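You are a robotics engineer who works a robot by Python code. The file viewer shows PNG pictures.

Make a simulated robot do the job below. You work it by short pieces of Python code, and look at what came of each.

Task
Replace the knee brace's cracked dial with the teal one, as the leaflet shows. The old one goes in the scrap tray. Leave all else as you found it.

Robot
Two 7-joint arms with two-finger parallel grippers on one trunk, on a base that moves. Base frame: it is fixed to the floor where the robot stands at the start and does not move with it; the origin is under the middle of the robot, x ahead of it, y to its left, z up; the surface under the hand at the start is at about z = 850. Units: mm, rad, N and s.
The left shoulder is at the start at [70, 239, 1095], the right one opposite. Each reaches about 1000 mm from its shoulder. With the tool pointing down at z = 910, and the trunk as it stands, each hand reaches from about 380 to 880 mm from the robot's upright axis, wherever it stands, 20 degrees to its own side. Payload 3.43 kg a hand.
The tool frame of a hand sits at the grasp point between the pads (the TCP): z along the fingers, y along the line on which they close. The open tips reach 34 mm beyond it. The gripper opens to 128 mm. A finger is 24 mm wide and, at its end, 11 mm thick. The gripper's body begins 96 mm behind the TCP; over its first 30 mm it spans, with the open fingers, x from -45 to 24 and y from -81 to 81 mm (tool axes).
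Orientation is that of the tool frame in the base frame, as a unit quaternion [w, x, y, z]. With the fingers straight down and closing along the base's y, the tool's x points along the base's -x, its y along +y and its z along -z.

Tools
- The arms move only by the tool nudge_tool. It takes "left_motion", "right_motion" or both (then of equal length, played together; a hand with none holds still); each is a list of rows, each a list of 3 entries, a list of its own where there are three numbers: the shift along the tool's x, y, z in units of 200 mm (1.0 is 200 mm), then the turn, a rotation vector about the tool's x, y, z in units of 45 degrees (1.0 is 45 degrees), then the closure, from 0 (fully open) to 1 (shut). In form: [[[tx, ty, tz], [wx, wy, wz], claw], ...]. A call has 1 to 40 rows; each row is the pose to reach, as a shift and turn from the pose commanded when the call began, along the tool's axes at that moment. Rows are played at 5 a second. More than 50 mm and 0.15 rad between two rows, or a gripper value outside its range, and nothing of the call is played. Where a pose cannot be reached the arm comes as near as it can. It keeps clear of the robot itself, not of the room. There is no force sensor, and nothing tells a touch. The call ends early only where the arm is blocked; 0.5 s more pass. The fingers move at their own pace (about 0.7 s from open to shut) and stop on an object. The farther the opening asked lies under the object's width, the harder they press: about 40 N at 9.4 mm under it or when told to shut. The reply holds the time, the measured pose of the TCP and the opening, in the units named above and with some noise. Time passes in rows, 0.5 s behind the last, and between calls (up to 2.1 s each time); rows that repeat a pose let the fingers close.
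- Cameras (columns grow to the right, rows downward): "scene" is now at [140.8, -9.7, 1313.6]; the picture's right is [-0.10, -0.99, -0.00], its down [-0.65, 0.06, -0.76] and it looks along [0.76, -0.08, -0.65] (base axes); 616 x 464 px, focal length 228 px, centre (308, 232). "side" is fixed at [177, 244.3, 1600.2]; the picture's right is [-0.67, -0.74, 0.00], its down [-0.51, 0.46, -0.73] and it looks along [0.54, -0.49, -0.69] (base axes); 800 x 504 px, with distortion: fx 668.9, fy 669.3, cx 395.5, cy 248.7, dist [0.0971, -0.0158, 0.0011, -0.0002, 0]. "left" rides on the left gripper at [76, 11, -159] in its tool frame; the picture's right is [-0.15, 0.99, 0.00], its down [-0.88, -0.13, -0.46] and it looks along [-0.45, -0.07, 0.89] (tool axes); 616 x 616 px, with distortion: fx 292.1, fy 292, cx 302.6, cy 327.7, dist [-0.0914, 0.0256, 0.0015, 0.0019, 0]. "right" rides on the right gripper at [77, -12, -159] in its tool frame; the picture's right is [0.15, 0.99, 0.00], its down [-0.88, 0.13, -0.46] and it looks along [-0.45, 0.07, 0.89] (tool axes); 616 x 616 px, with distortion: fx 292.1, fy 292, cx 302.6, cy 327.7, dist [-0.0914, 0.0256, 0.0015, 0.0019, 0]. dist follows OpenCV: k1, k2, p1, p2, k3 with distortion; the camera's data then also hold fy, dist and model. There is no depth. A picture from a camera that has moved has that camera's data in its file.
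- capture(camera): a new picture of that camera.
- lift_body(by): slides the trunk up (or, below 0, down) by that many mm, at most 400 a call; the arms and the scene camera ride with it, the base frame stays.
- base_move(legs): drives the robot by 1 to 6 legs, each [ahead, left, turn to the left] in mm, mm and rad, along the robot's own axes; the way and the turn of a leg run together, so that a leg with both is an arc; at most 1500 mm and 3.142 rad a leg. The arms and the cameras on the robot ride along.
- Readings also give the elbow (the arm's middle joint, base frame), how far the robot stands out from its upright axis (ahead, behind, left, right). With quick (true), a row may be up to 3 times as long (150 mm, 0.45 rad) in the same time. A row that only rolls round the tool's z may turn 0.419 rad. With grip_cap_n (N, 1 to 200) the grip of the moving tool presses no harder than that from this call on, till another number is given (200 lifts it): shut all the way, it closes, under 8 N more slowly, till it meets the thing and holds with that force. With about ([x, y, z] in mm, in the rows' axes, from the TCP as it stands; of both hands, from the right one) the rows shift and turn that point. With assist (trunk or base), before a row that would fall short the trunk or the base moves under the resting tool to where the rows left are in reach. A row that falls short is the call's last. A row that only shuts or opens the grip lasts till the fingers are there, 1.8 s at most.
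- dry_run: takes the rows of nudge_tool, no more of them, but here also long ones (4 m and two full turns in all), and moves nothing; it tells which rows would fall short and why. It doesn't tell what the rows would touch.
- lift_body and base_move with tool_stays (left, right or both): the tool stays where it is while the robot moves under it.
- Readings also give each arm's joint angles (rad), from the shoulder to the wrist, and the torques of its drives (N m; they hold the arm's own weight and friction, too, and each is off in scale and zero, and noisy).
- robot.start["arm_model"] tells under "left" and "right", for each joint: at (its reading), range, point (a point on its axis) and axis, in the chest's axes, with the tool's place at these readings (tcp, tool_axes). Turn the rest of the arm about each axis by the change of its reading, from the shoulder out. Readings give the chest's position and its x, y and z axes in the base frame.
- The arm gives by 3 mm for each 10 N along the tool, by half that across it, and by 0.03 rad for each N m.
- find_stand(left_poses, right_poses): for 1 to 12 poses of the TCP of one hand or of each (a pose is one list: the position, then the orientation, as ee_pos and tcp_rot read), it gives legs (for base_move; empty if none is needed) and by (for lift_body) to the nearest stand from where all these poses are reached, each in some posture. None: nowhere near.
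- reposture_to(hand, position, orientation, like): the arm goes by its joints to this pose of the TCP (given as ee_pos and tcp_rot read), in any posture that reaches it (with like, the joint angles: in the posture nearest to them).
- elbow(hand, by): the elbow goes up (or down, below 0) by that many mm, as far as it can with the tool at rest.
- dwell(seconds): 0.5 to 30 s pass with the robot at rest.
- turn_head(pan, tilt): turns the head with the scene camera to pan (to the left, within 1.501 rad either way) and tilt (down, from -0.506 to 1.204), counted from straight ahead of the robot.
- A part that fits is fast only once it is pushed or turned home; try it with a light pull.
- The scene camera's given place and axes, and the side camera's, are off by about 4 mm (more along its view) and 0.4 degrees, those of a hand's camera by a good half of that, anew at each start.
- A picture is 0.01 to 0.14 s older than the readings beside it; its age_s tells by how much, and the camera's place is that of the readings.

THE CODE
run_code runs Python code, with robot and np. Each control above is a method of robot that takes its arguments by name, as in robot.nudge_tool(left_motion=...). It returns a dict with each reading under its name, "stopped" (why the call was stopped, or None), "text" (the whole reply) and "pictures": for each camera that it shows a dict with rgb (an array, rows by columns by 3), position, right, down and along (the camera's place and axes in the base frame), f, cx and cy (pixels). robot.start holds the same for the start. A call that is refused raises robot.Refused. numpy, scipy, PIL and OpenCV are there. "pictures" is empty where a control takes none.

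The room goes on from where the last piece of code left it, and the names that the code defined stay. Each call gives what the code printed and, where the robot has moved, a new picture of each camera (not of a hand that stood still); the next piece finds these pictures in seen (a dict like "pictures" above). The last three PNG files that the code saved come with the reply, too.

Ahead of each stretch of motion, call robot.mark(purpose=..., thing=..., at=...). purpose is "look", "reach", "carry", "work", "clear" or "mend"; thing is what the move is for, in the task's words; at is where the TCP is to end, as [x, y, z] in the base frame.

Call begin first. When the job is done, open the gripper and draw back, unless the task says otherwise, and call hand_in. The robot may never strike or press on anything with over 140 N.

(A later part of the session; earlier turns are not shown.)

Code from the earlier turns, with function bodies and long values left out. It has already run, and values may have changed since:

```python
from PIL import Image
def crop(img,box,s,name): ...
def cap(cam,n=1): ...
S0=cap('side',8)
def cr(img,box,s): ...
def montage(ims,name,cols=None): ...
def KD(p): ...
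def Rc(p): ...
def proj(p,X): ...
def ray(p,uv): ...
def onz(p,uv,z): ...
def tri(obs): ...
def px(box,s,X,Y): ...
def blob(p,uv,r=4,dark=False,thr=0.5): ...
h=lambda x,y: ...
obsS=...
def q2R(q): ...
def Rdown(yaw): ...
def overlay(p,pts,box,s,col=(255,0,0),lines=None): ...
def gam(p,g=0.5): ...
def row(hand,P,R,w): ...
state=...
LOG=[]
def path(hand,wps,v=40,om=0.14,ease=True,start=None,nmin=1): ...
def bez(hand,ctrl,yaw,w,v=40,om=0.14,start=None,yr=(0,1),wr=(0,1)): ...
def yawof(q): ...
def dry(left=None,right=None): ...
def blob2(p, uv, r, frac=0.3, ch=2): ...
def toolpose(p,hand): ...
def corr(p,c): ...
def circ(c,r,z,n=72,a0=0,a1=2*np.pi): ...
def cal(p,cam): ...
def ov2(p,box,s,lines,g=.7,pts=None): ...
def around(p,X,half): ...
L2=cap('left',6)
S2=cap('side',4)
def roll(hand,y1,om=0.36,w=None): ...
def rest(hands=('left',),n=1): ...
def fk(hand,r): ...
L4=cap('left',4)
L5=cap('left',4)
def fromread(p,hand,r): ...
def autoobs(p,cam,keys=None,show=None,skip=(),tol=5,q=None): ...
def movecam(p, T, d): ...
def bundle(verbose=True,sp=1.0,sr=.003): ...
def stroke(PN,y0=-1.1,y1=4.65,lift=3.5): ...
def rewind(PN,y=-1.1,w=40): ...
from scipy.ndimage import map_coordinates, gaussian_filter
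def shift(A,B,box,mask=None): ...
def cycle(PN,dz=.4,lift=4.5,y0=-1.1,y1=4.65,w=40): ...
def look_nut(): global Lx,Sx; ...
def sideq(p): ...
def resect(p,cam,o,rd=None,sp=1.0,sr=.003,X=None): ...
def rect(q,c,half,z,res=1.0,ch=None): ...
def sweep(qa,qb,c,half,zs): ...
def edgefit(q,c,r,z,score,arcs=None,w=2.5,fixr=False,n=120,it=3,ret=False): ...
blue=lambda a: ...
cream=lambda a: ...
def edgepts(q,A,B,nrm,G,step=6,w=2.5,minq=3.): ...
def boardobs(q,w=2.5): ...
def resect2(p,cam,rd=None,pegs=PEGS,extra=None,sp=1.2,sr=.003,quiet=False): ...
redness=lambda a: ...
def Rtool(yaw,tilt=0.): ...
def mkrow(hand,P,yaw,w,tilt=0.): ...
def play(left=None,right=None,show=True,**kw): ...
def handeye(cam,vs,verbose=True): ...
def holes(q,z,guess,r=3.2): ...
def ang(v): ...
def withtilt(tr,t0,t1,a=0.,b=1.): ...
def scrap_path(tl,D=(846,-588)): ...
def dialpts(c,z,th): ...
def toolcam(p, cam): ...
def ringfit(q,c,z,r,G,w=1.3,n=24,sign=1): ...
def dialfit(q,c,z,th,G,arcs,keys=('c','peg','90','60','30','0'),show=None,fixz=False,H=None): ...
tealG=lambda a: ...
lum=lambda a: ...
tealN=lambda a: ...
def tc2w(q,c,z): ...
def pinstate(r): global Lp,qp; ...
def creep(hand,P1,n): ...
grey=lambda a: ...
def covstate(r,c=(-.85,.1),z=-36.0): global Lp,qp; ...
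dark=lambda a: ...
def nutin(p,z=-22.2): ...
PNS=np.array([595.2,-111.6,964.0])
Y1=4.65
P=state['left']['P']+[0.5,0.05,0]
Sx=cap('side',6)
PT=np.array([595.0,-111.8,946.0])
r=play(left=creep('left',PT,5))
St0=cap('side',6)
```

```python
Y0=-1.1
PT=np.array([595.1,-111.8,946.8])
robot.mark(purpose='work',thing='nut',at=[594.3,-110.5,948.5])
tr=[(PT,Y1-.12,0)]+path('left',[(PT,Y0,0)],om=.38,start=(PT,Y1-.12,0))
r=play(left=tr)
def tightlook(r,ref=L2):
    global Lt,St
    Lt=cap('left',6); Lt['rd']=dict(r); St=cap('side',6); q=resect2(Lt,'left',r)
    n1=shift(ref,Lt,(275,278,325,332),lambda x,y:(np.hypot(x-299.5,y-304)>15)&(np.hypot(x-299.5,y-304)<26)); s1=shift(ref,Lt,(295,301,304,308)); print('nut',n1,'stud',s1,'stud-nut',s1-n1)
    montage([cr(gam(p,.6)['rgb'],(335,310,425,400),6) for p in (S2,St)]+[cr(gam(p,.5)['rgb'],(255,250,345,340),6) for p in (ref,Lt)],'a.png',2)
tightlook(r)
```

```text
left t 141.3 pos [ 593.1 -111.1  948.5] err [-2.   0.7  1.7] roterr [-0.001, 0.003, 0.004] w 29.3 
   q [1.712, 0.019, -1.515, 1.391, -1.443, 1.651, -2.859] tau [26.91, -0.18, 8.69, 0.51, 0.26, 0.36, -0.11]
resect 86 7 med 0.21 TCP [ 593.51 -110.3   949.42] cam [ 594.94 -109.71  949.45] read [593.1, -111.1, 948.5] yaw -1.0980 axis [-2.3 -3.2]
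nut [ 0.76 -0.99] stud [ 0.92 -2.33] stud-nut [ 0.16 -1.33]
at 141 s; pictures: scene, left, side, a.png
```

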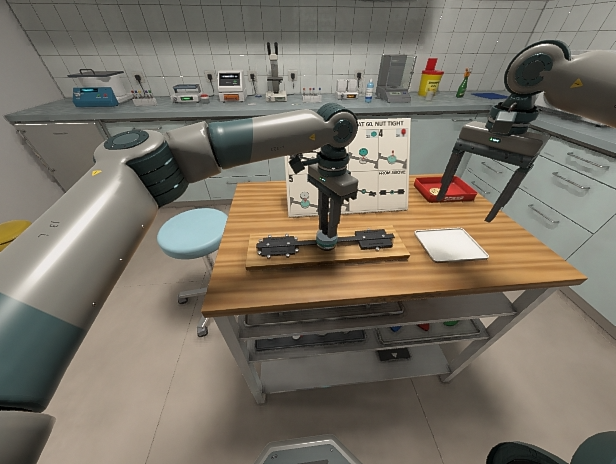

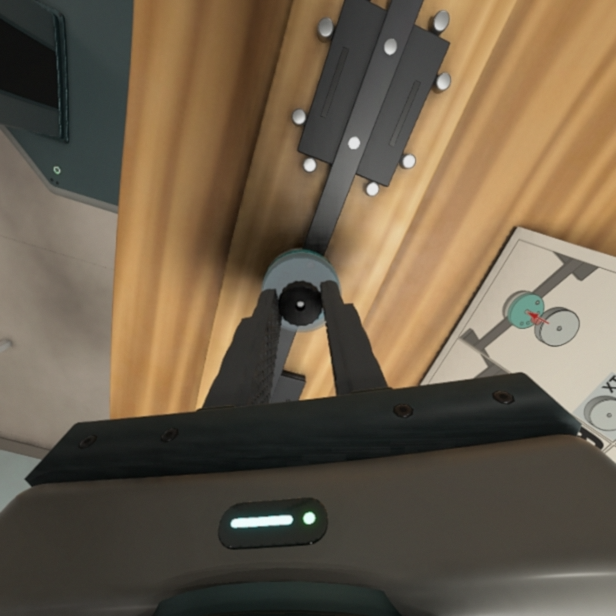

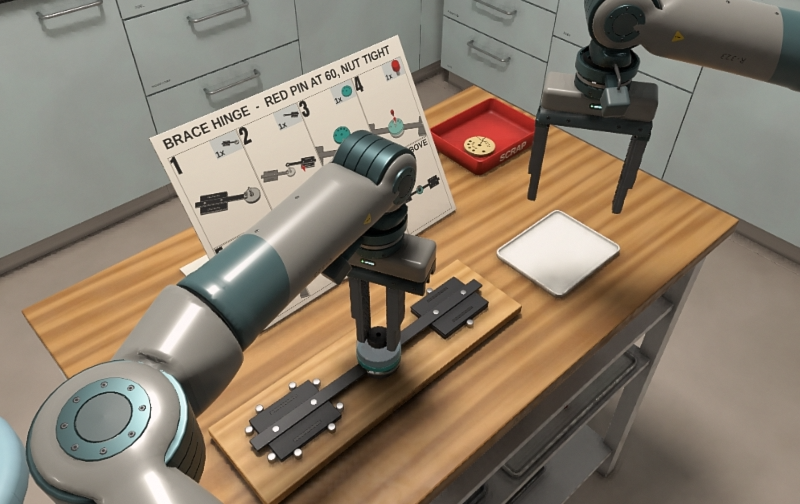

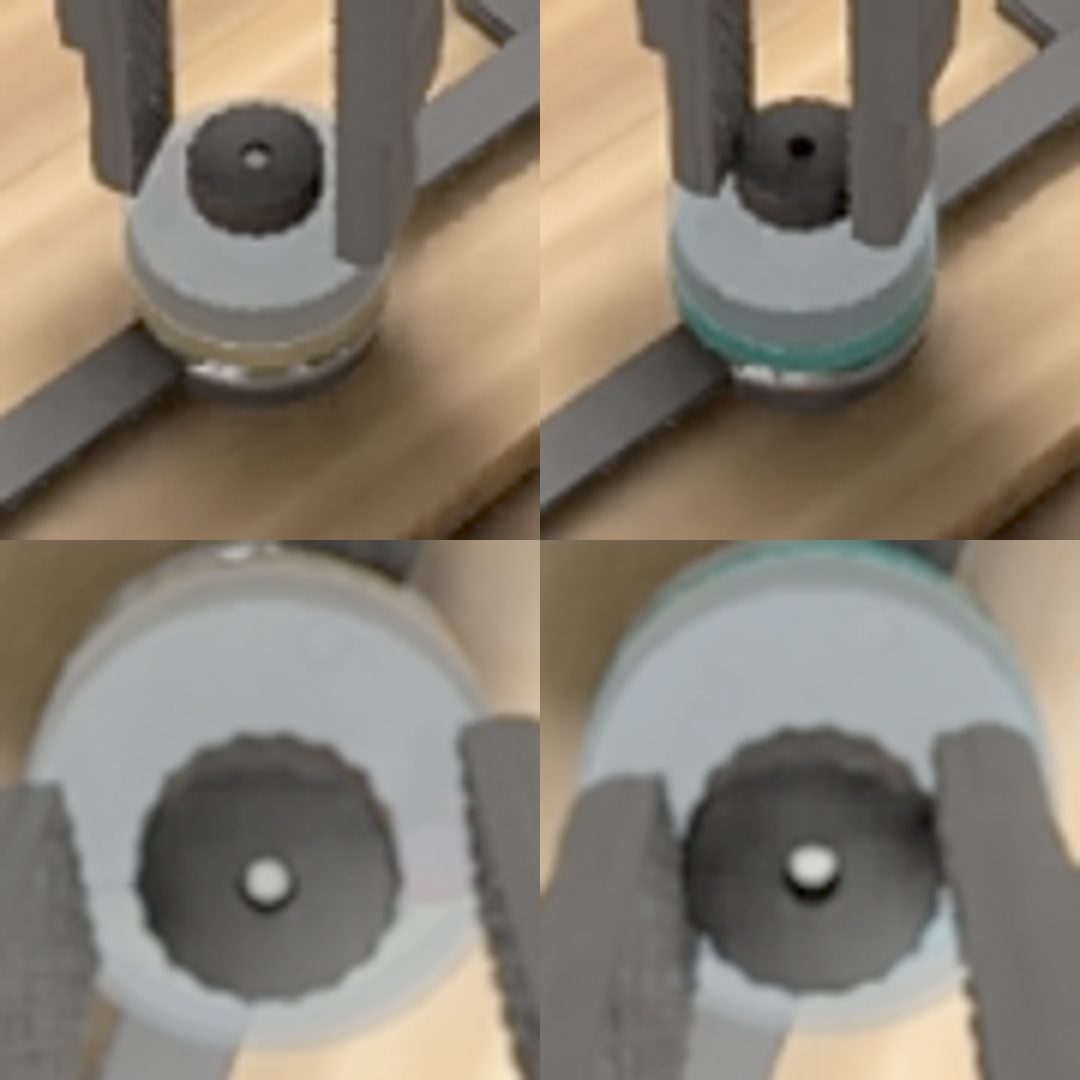

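```python
def tcycle(P,yend=Y0,w=40,om=.40):
    y=state['left']['yaw']
    tr=[(P,y,w),(P,y,w)]+path('left',[(P,Y1,w)],om=.415,start=(P,y,w)); tr[-1]=(P,Y1,34)
    P2=P-[0,0,.5]
    tr+=[(P2,Y1,0),(P2,Y1,0)]+path('left',[(P2,yend,0)],om=om,start=(P2,Y1,0))
    return play(left=tr)
robot.mark(purpose='work',thing='nut',at=[594.3,-110.5,947])
r=tcycle(np.array([595.5,-111.7,946.6])); tightlook(r)
```

```text
left t 149.9 pos [ 594.6 -109.7  945.9] err [-0.9  2.  -0.2] roterr [-0.002, 0.001, 0.002] w 27.9 
   q [1.712, 0.021, -1.524, 1.391, -1.442, 1.641, -2.862] tau [28.0, -0.7, 10.43, -0.36, -0.11, -0.4, -0.03]
resect 85 7 med 0.2 TCP [ 594.24 -109.47  946.59] cam [ 594.65 -109.96  946.53] read [594.6, -109.7, 945.9] yaw -1.1001 axis [-2.3 -2.9]
nut [0.99 1.5 ] stud [1.12 0.32] stud-nut [ 0.13 -1.18]
at 150 s; pictures: scene, side, a.png
```

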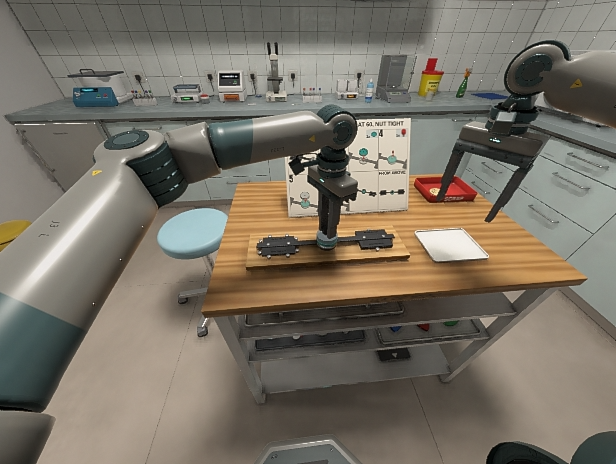

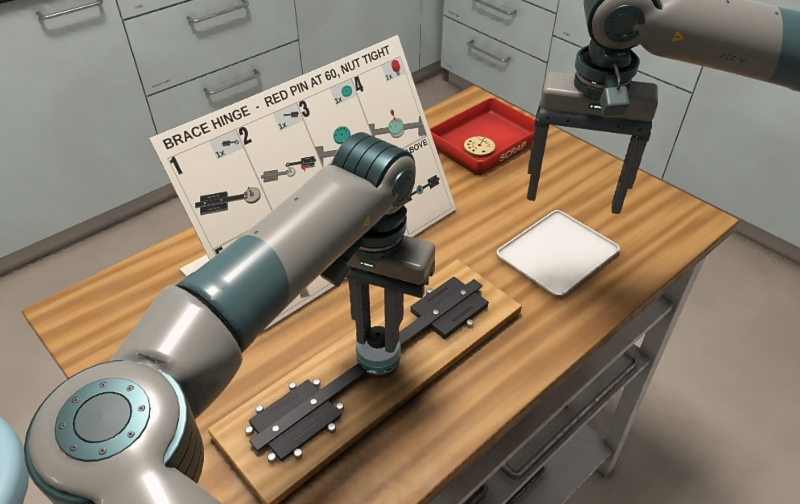

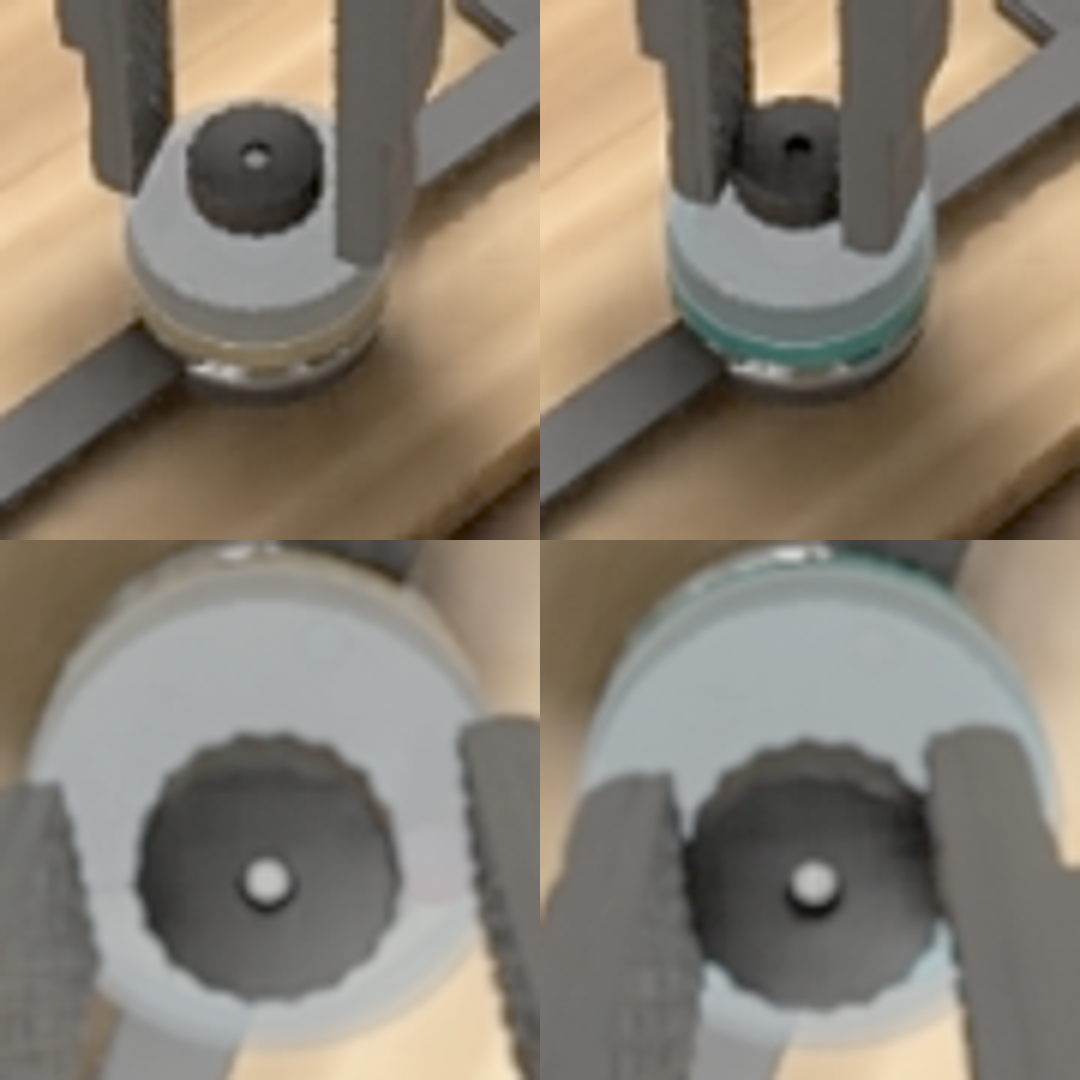

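```python
Lt2,St2=Lt,St
robot.mark(purpose='work',thing='nut',at=[594.3,-110.5,946])
r=tcycle(np.array([595.2,-111.9,946.3])); tightlook(r)
```

```text
left t 158.4 pos [ 594.6 -110.1  945.5] err [-0.6  1.8 -0.3] roterr [-0.003, -0.001, -0.001] w 29.5 
   q [1.698, 0.023, -1.506, 1.396, -1.459, 1.653, -2.859] tau [29.78, 1.13, 10.21, -0.49, -0.23, 0.33, -0.14]
resect 85 7 med 0.2 TCP [ 594.25 -109.97  946.12] cam [ 594.87 -110.41  945.49] read [594.6, -110.1, 945.5] yaw -1.1024 axis [-1.1 -4.7]
nut [ 0.61 -0.78] stud [ 0.5  -1.57] stud-nut [-0.11 -0.79]
at 158 s; pictures: scene, side, a.png
```

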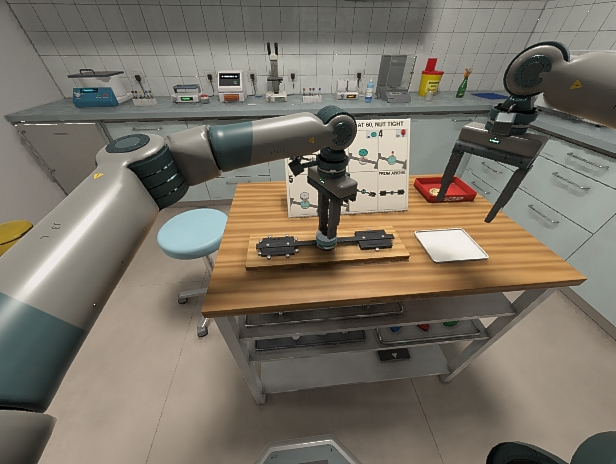

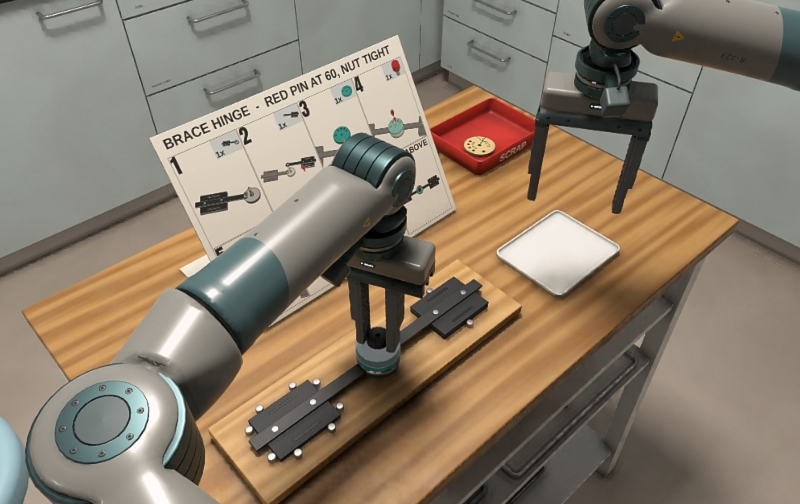

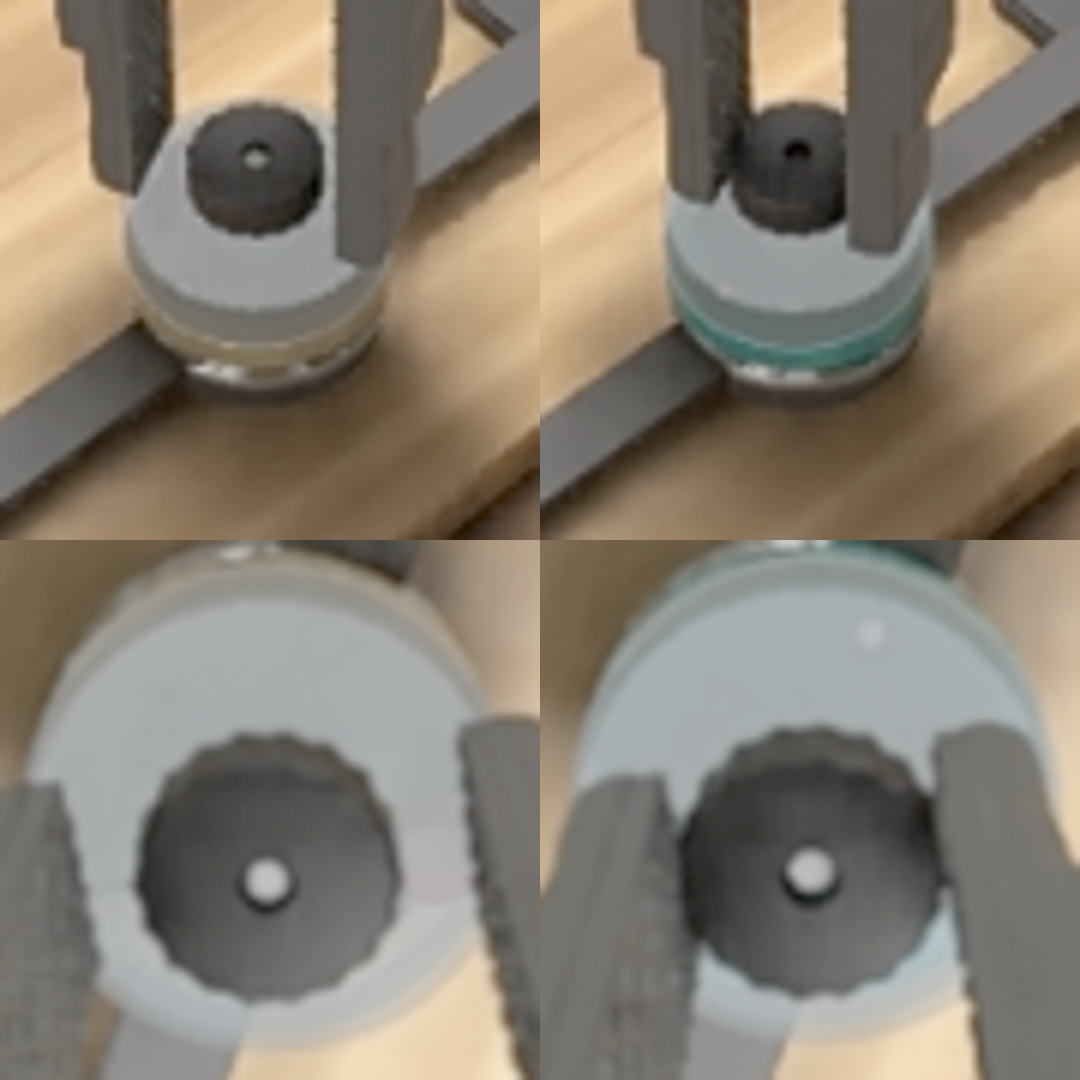

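```python
Lt3,St3=Lt,St
robot.mark(purpose='work',thing='nut',at=[594.3,-110.5,945.3])
r=tcycle(np.array([595.2,-111.9,945.4]),om=.38); tightlook(r)
```

```text
left t 167.1 pos [ 593.  -109.9  945. ] err [-2.2  2.   0.1] roterr [0.0, 0.004, 0.004] w 29.6 
   q [1.7, 0.017, -1.508, 1.395, -1.457, 1.658, -2.852] tau [28.5, 0.07, 9.63, -0.66, 0.03, 0.17, -0.12]
resect 84 6 med 0.18 TCP [ 593.33 -110.5   945.43] cam [ 592.95 -110.93  944.92] read [593.0, -109.9, 945.0] yaw -1.0967 axis [-1.2 -0.6]
nut [ 0.71 -0.74] stud [ 0.71 -1.07] stud-nut [ 0.   -0.34]
at 167 s; pictures: scene, side, a.png
```

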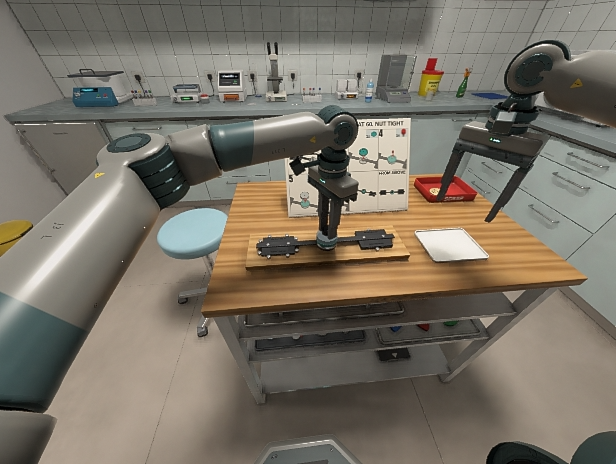

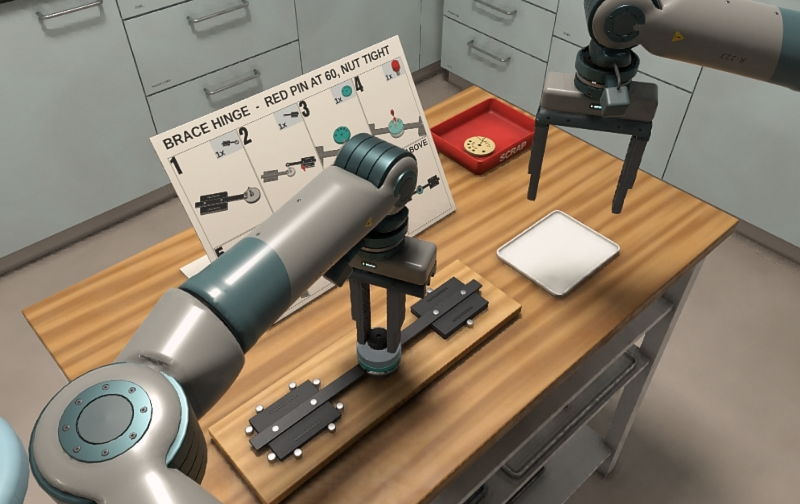

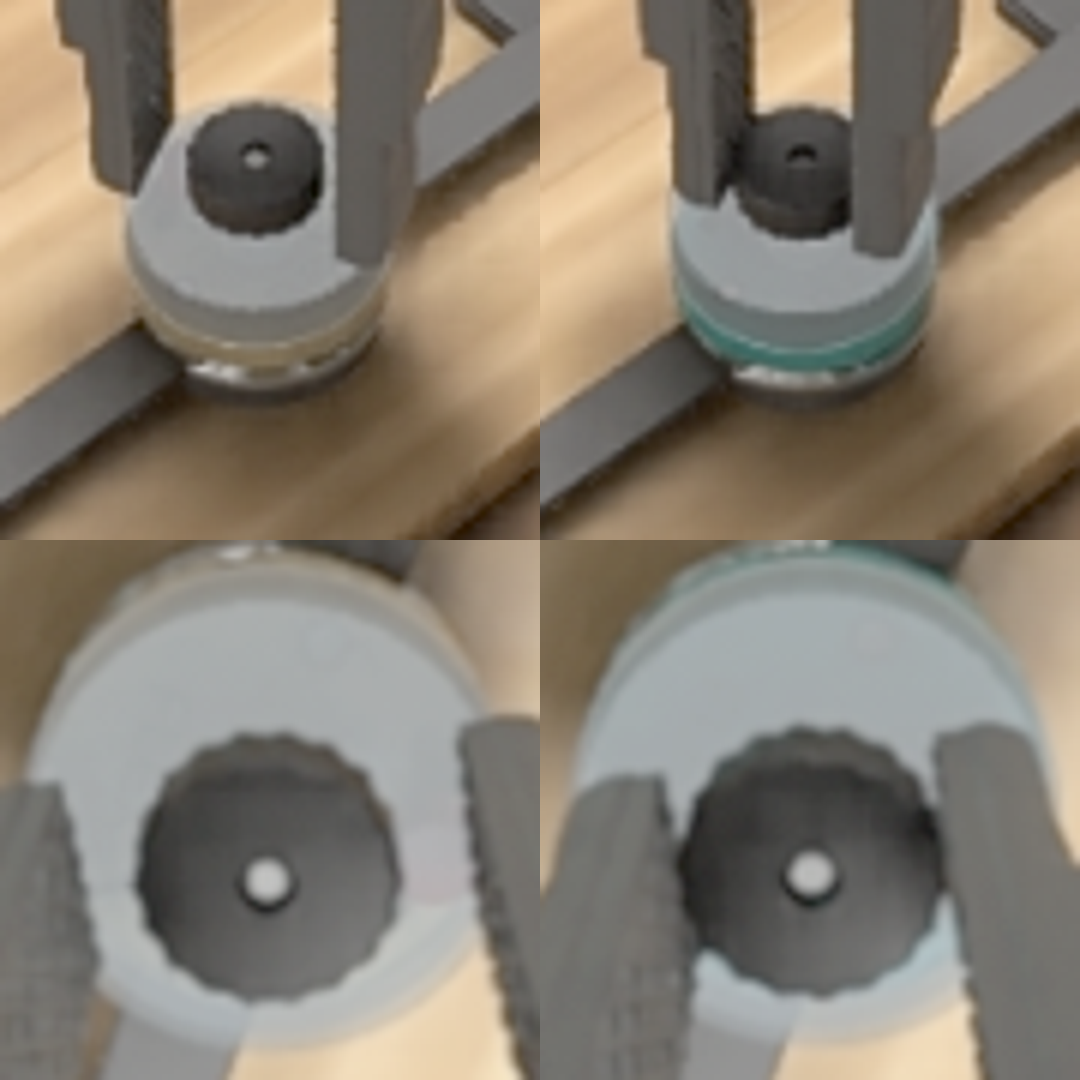

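```python
Lt4,St4=Lt,St
robot.mark(purpose='work',thing='nut',at=[594.3,-110.5,945])
PT=np.array([595.4,-111.9,944.9])
r=tcycle(PT,yend=3.2,om=.3)
def knurl(p):
    q=toolcam(p,'left'); c=nutin(p); t=np.radians(np.arange(120,240,1.)); G=gaussian_filter(p['rgb'][...,0].astype(float),.4)
    v=0
    for rr in (14.0,14.4,14.8):
        uv=proj(q,np.c_[c[0]+rr*np.cos(t),c[1]+rr*np.sin(t),np.full(len(t),-22.2)]); g=map_coordinates(G,[uv[:,1],uv[:,0]],order=3); v=v+g
    v=(v-gaussian_filter(v,10))*np.hanning(len(t)); z=(v*np.exp(-1j*NK*t)).sum(); return round(float(np.degrees(np.angle(z))/NK),1),round(float(abs(z)))
NK=18
for NK in (16,18,20,24): print(NK,knurl(L4),knurl(L5))
NK=18
hist=[]
def probe(r):
    p=cap('left',3); e=(q2R(r['left_tcp_rot'])*Rdown(state['left']['yaw']).inv()).as_rotvec()[2]
    hist.append((state['left']['yaw'],p)); print('yaw %.2f tau7 %.2f lag %.3f w %.1f'%(state['left']['yaw'],r['left_joint torques'][6],e,r['left_width']),'knurl',knurl(p)); return r['left_joint torques'][6],e
tq_,e=probe(r)
while tq_>-0.33 and e<0.012 and state['left']['yaw']>-0.6:
    y=state['left']['yaw']; P=state['left']['P']
    r=play(left=[(P,y-.22,0),(P,y-.44,0)],show=False); tq_,e=probe(r)
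    if r['stopped'] or abs(r['left_width']-LOG[-2]['left_width'])>.25: break
montage([cr(gam(p,.5)['rgb'],(265,270,335,340),5) for y,p in hist],'a.png',4)
```

```text
left t 173.4 pos [ 594.6 -110.6  944.8] err [-0.8  1.3  0.4] roterr [0.002, 0.0, 0.002] w 27.9 
   q [1.88, 0.003, -1.784, 1.389, -1.229, 1.428, 1.388] tau [26.64, 1.35, 8.86, -2.97, -0.24, -0.35, -0.1]
16 (8.0, 1043) (8.3, 1204)
18 (7.0, 1209) (7.2, 1368)
20 (6.3, 774) (6.5, 830)
24 (-2.7, 46) (-2.9, 37)
yaw 3.20 tau7 -0.10 lag 0.002 w 27.9 knurl (4.4, 1473)
yaw 2.76 tau7 -0.11 lag -0.001 w 27.9 knurl (4.4, 1408)
yaw 2.32 tau7 -0.30 lag 0.007 w 27.9 knurl (4.7, 1311)
yaw 1.88 tau7 -0.59 lag 0.019 w 27.9 knurl (4.6, 1386)
at 176 s; pictures: scene, left, side, a.png
```

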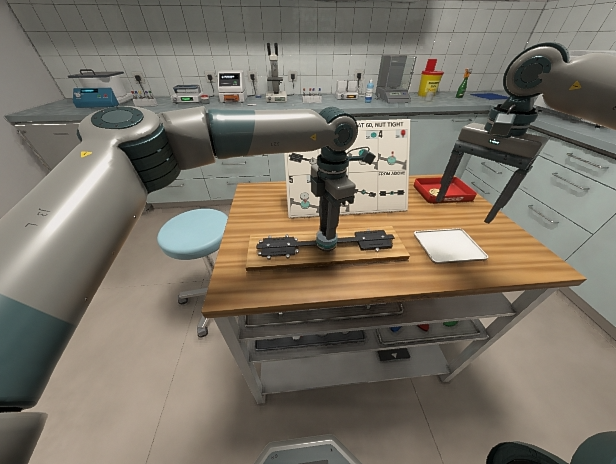

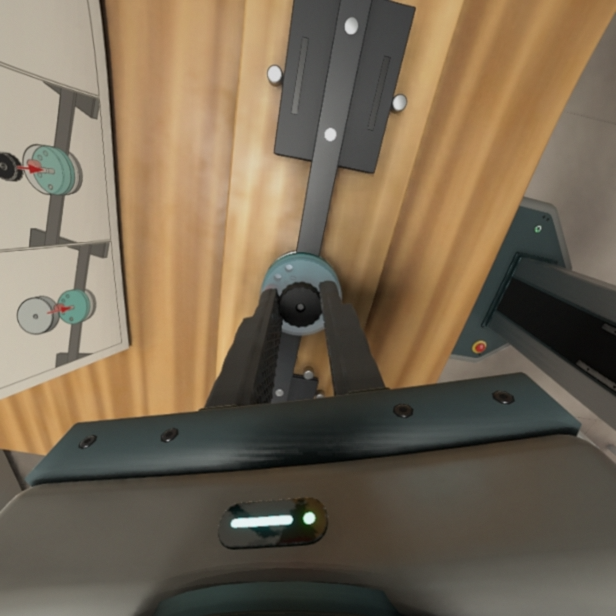

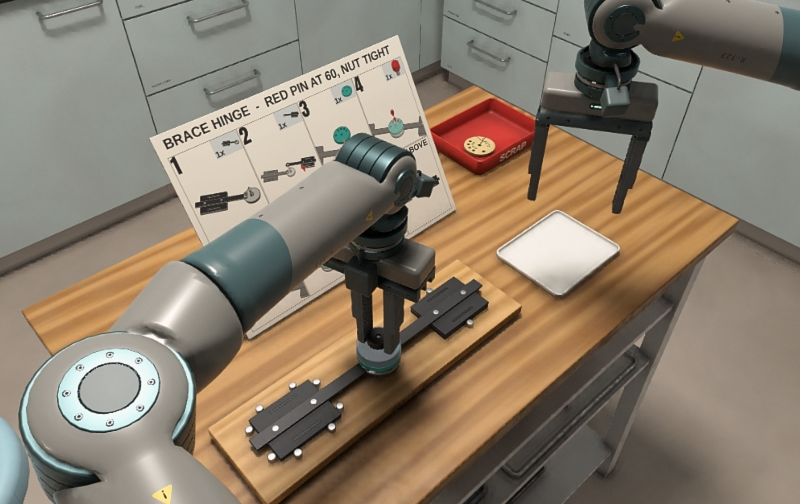

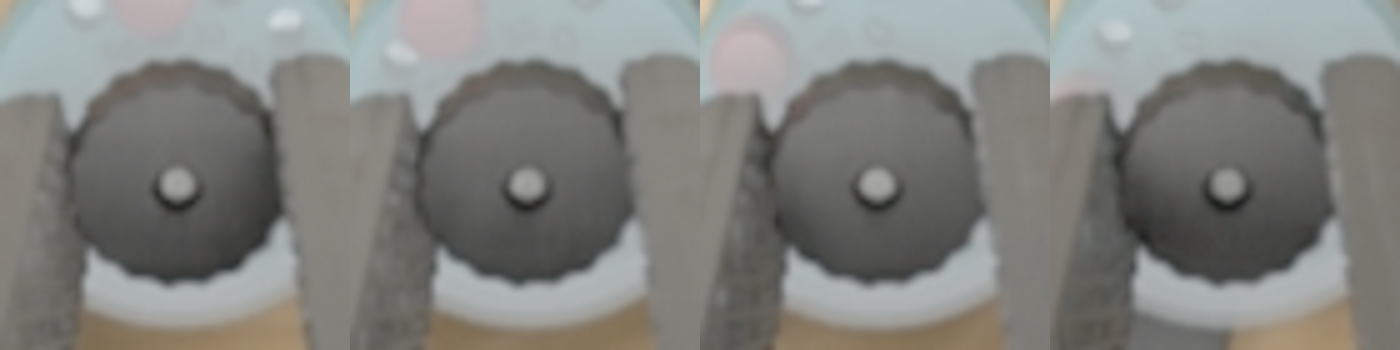

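```python
for i in range(3):
    y=state['left']['yaw']; P=state['left']['P']
    r=play(left=[(P,y-.09,0),(P,y-.18,0)],show=False); tq_,e=probe(r)
    if r['stopped'] or tq_<-0.85 or abs(r['left_width']-27.9)>.25: break
Sx=cap('side',6); print(r['left_ee_pos'],{k:np.round(blob2(Sx,obsS[k],4.5,.4)-blob2(S0,obsS[k],4.5,.4),1).tolist() for k in ['r1','r2','r4','p3','p10']})
montage([cr(gam(p,.5)['rgb'],(265,270,335,340),5) for y,p in hist[3:]],'a.png',4)
```

```text
yaw 1.70 tau7 -0.67 lag 0.019 w 27.9 knurl (4.0, 1353)
yaw 1.52 tau7 -0.85 lag 0.025 w 27.8 knurl (2.9, 1209)
yaw 1.34 tau7 -0.80 lag 0.031 w 28.2 knurl (-0.2, 1388)
[591.4, -110.4, 945.8] {'r1': [-0.5, -0.8], 'r2': [0.2, 0.1], 'r4': [0.0, 0.1], 'p3': [0.0, 0.0], 'p10': [-0.0, 0.0]}
at 179 s; pictures: scene, left, side, a.png
```

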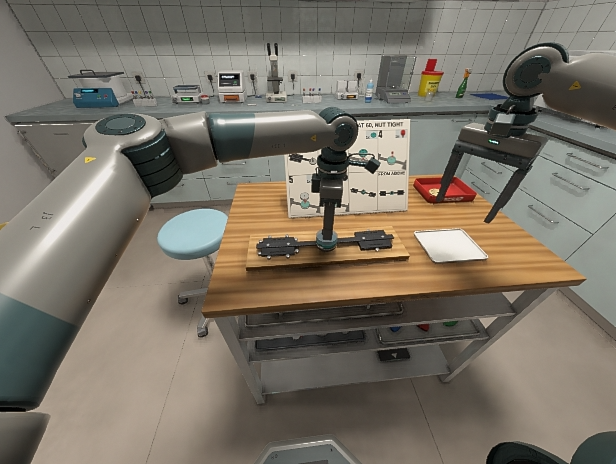

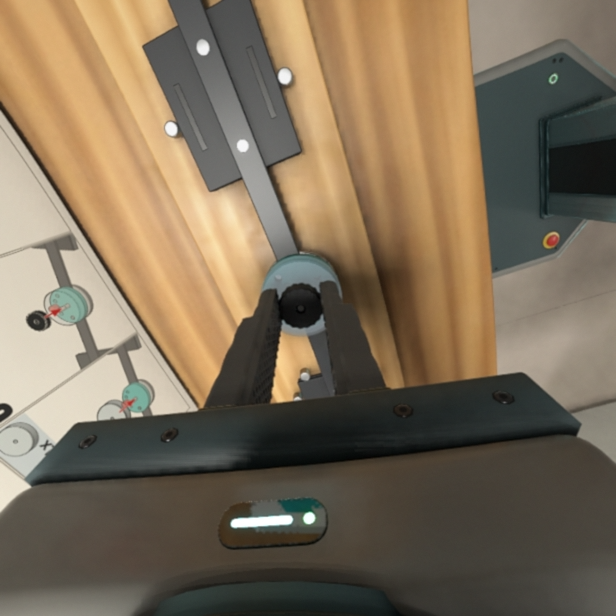

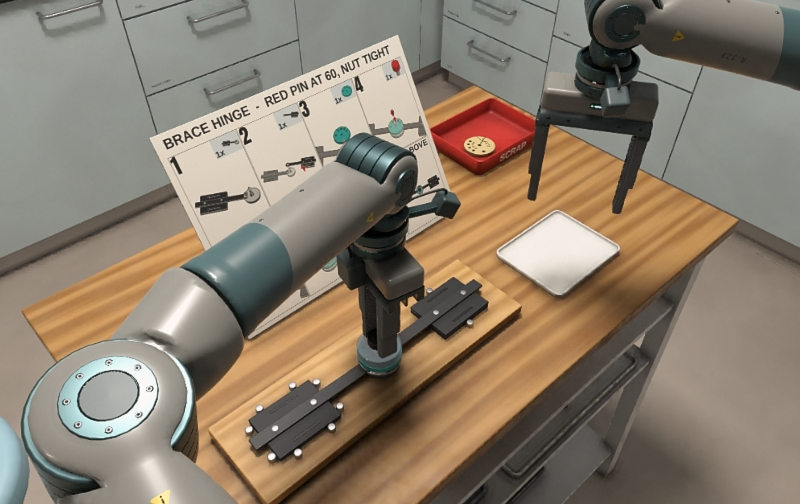

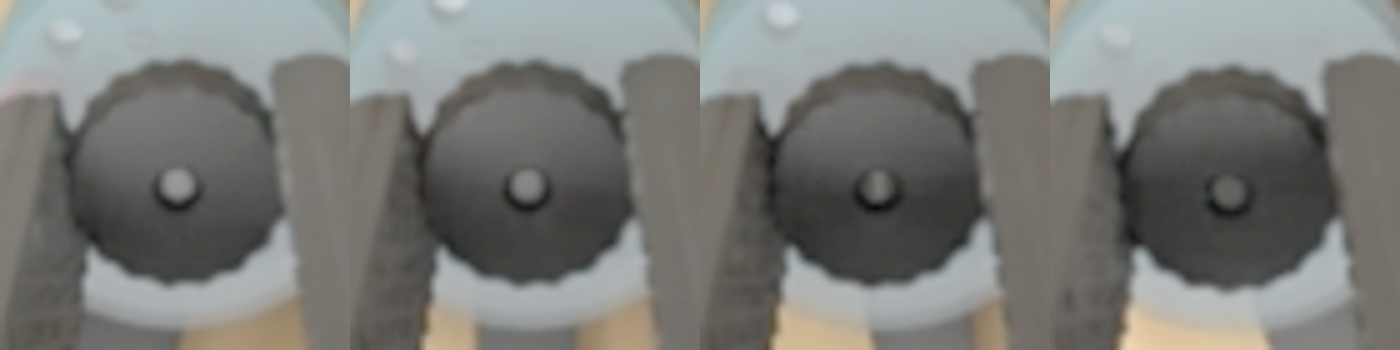

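```python
robot.mark(purpose='clear',thing='nut',at=[575,-20,1050])
P=state['left']['P']; y=state['left']['yaw']
tr=[(P,y,40),(P,y,50),(P+[0,0,8],y,60),(P+[0,0,24],y,80)]
tr+=bez('left',[P+[0,0,80],[575,-20,1050]],y-.3,128,v=34,start=tr[-1],yr=(.2,1))
r=play(left=tr)
Sf=cap('side',10); Lf=cap('left',8); Lf['rd']=dict(r); Cf=cap('scene',6); qf=resect2(Lf,'left',r)
print({k:np.round(blob2(Sf,obsS[k],4.5,.4)-blob2(S0,obsS[k],4.5,.4),1).tolist() for k in ['r1','r2','r3','r4','p3','p10']})
montage([cr(gam(p,.7)['rgb'],(343,315,413,385),10) for p in (S0,Sf)],'a.png')
montage([cr(gam(Lf,.8)['rgb'],around(qf,[594,-110,905],45),9)],'b.png')
d=np.abs(Sf['rgb'].astype(int)-S0['rgb'].astype(int)).sum(2); Image.fromarray(np.clip(d*2,0,255).astype(np.uint8)).resize((1200,756)).save('c.png')
```

```text
left t 182.3 pos [ 575.8  -16.1 1049.9] err [ 0.8  3.9 -0.1] roterr [-0.004, 0.002, 0.003] w 128.1 
   q [1.901, 0.229, -1.515, 1.559, -1.248, 1.696, -0.738] tau [28.04, 1.96, 9.11, -1.57, 0.09, 0.21, -0.08]
resect 163 10 med 0.11 TCP [ 575.45  -17.16 1050.21] cam [ 575.43  -17.61 1050.61] read [575.8, -16.1, 1049.9] yaw 1.0416 axis [-4.5 -6. ]
{'r1': [-0.4, -0.3], 'r2': [0.3, 0.5], 'r3': [0.4, 0.7], 'r4': [-0.0, 0.1], 'p3': [0.1, 0.1], 'p10': [-0.0, 0.0]}
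at 182 s; pictures: scene, left, side, a.png, b.png, c.png
```

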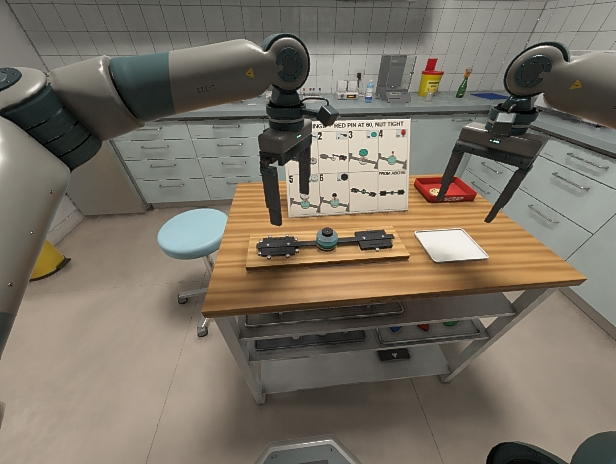

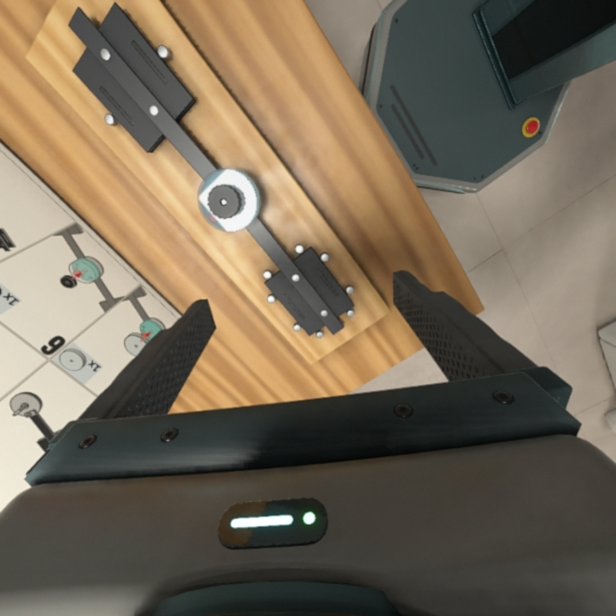

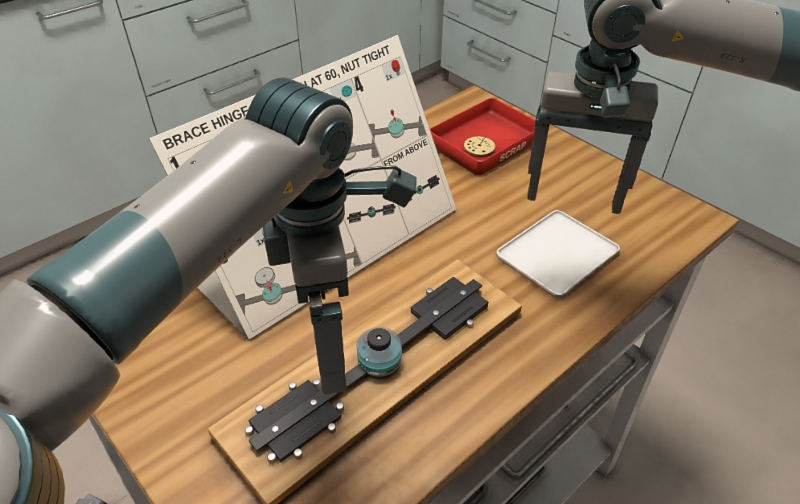

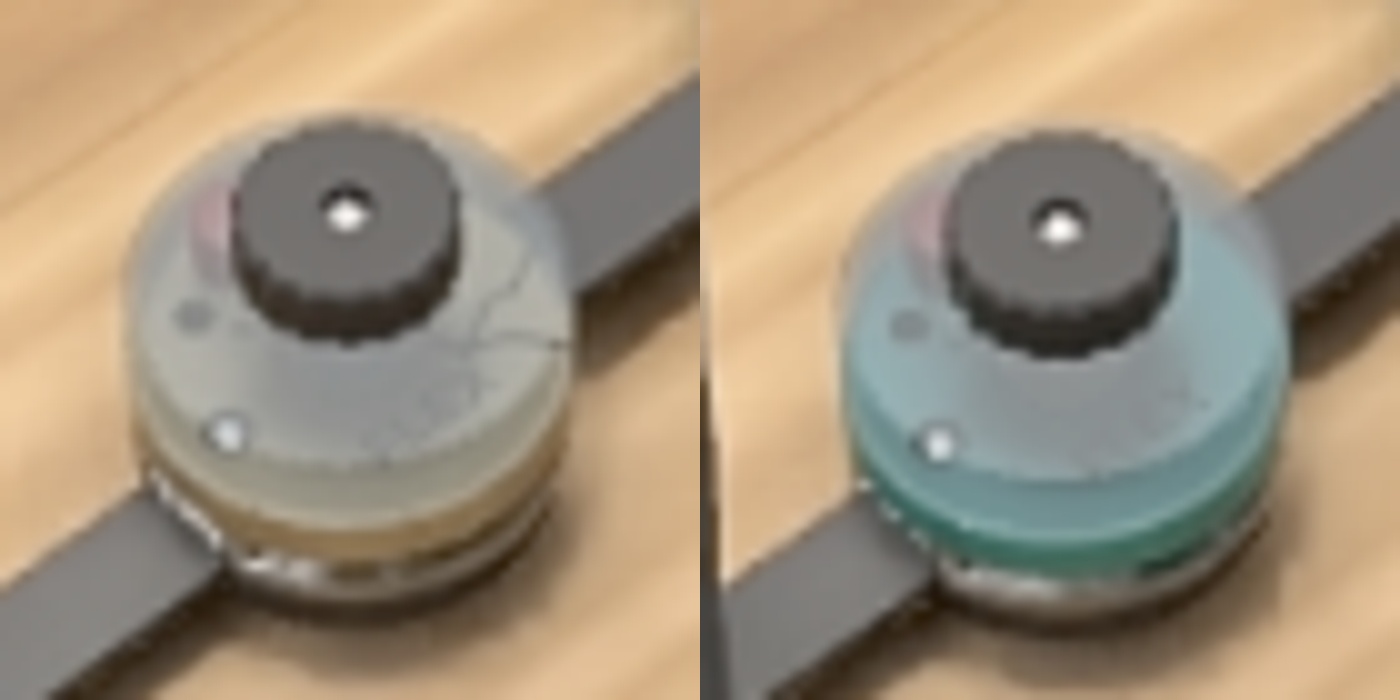

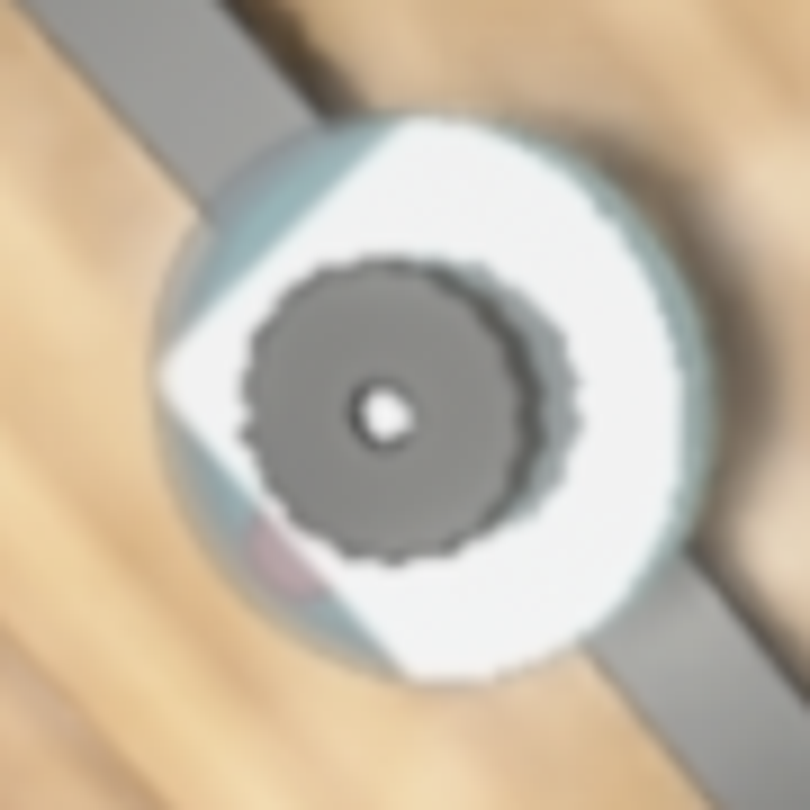

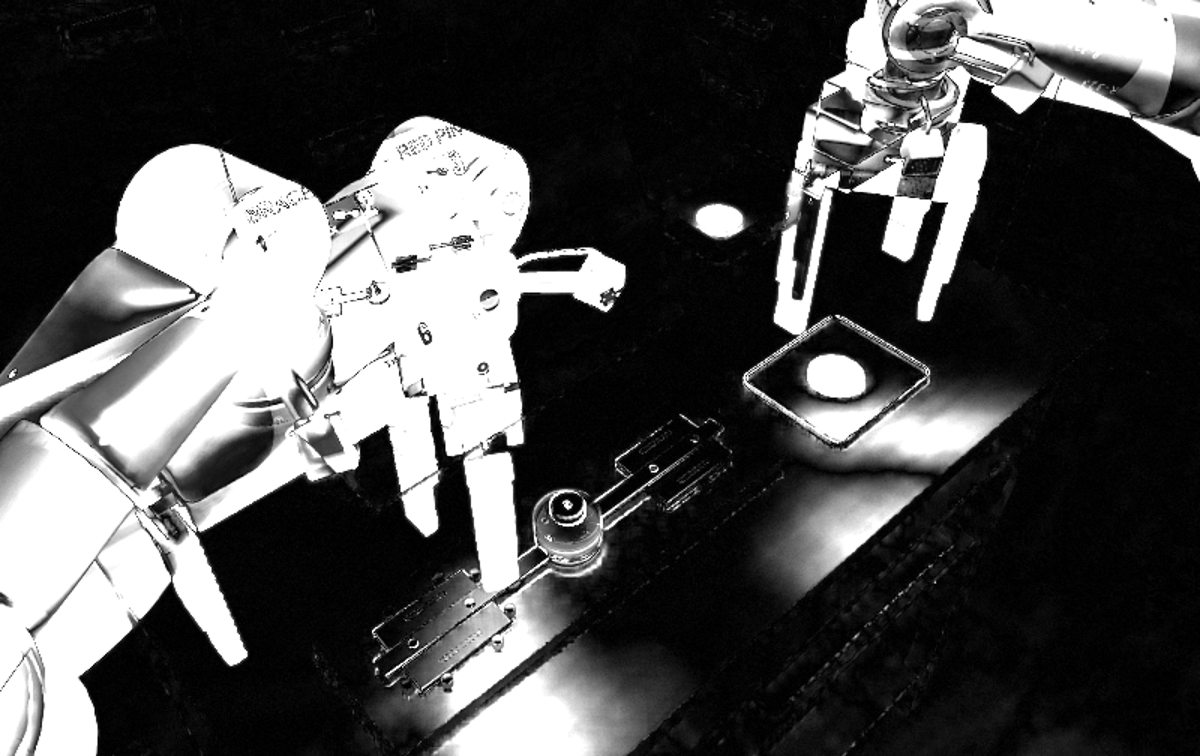

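Request:
hand_in()

```text
Handed in.
```

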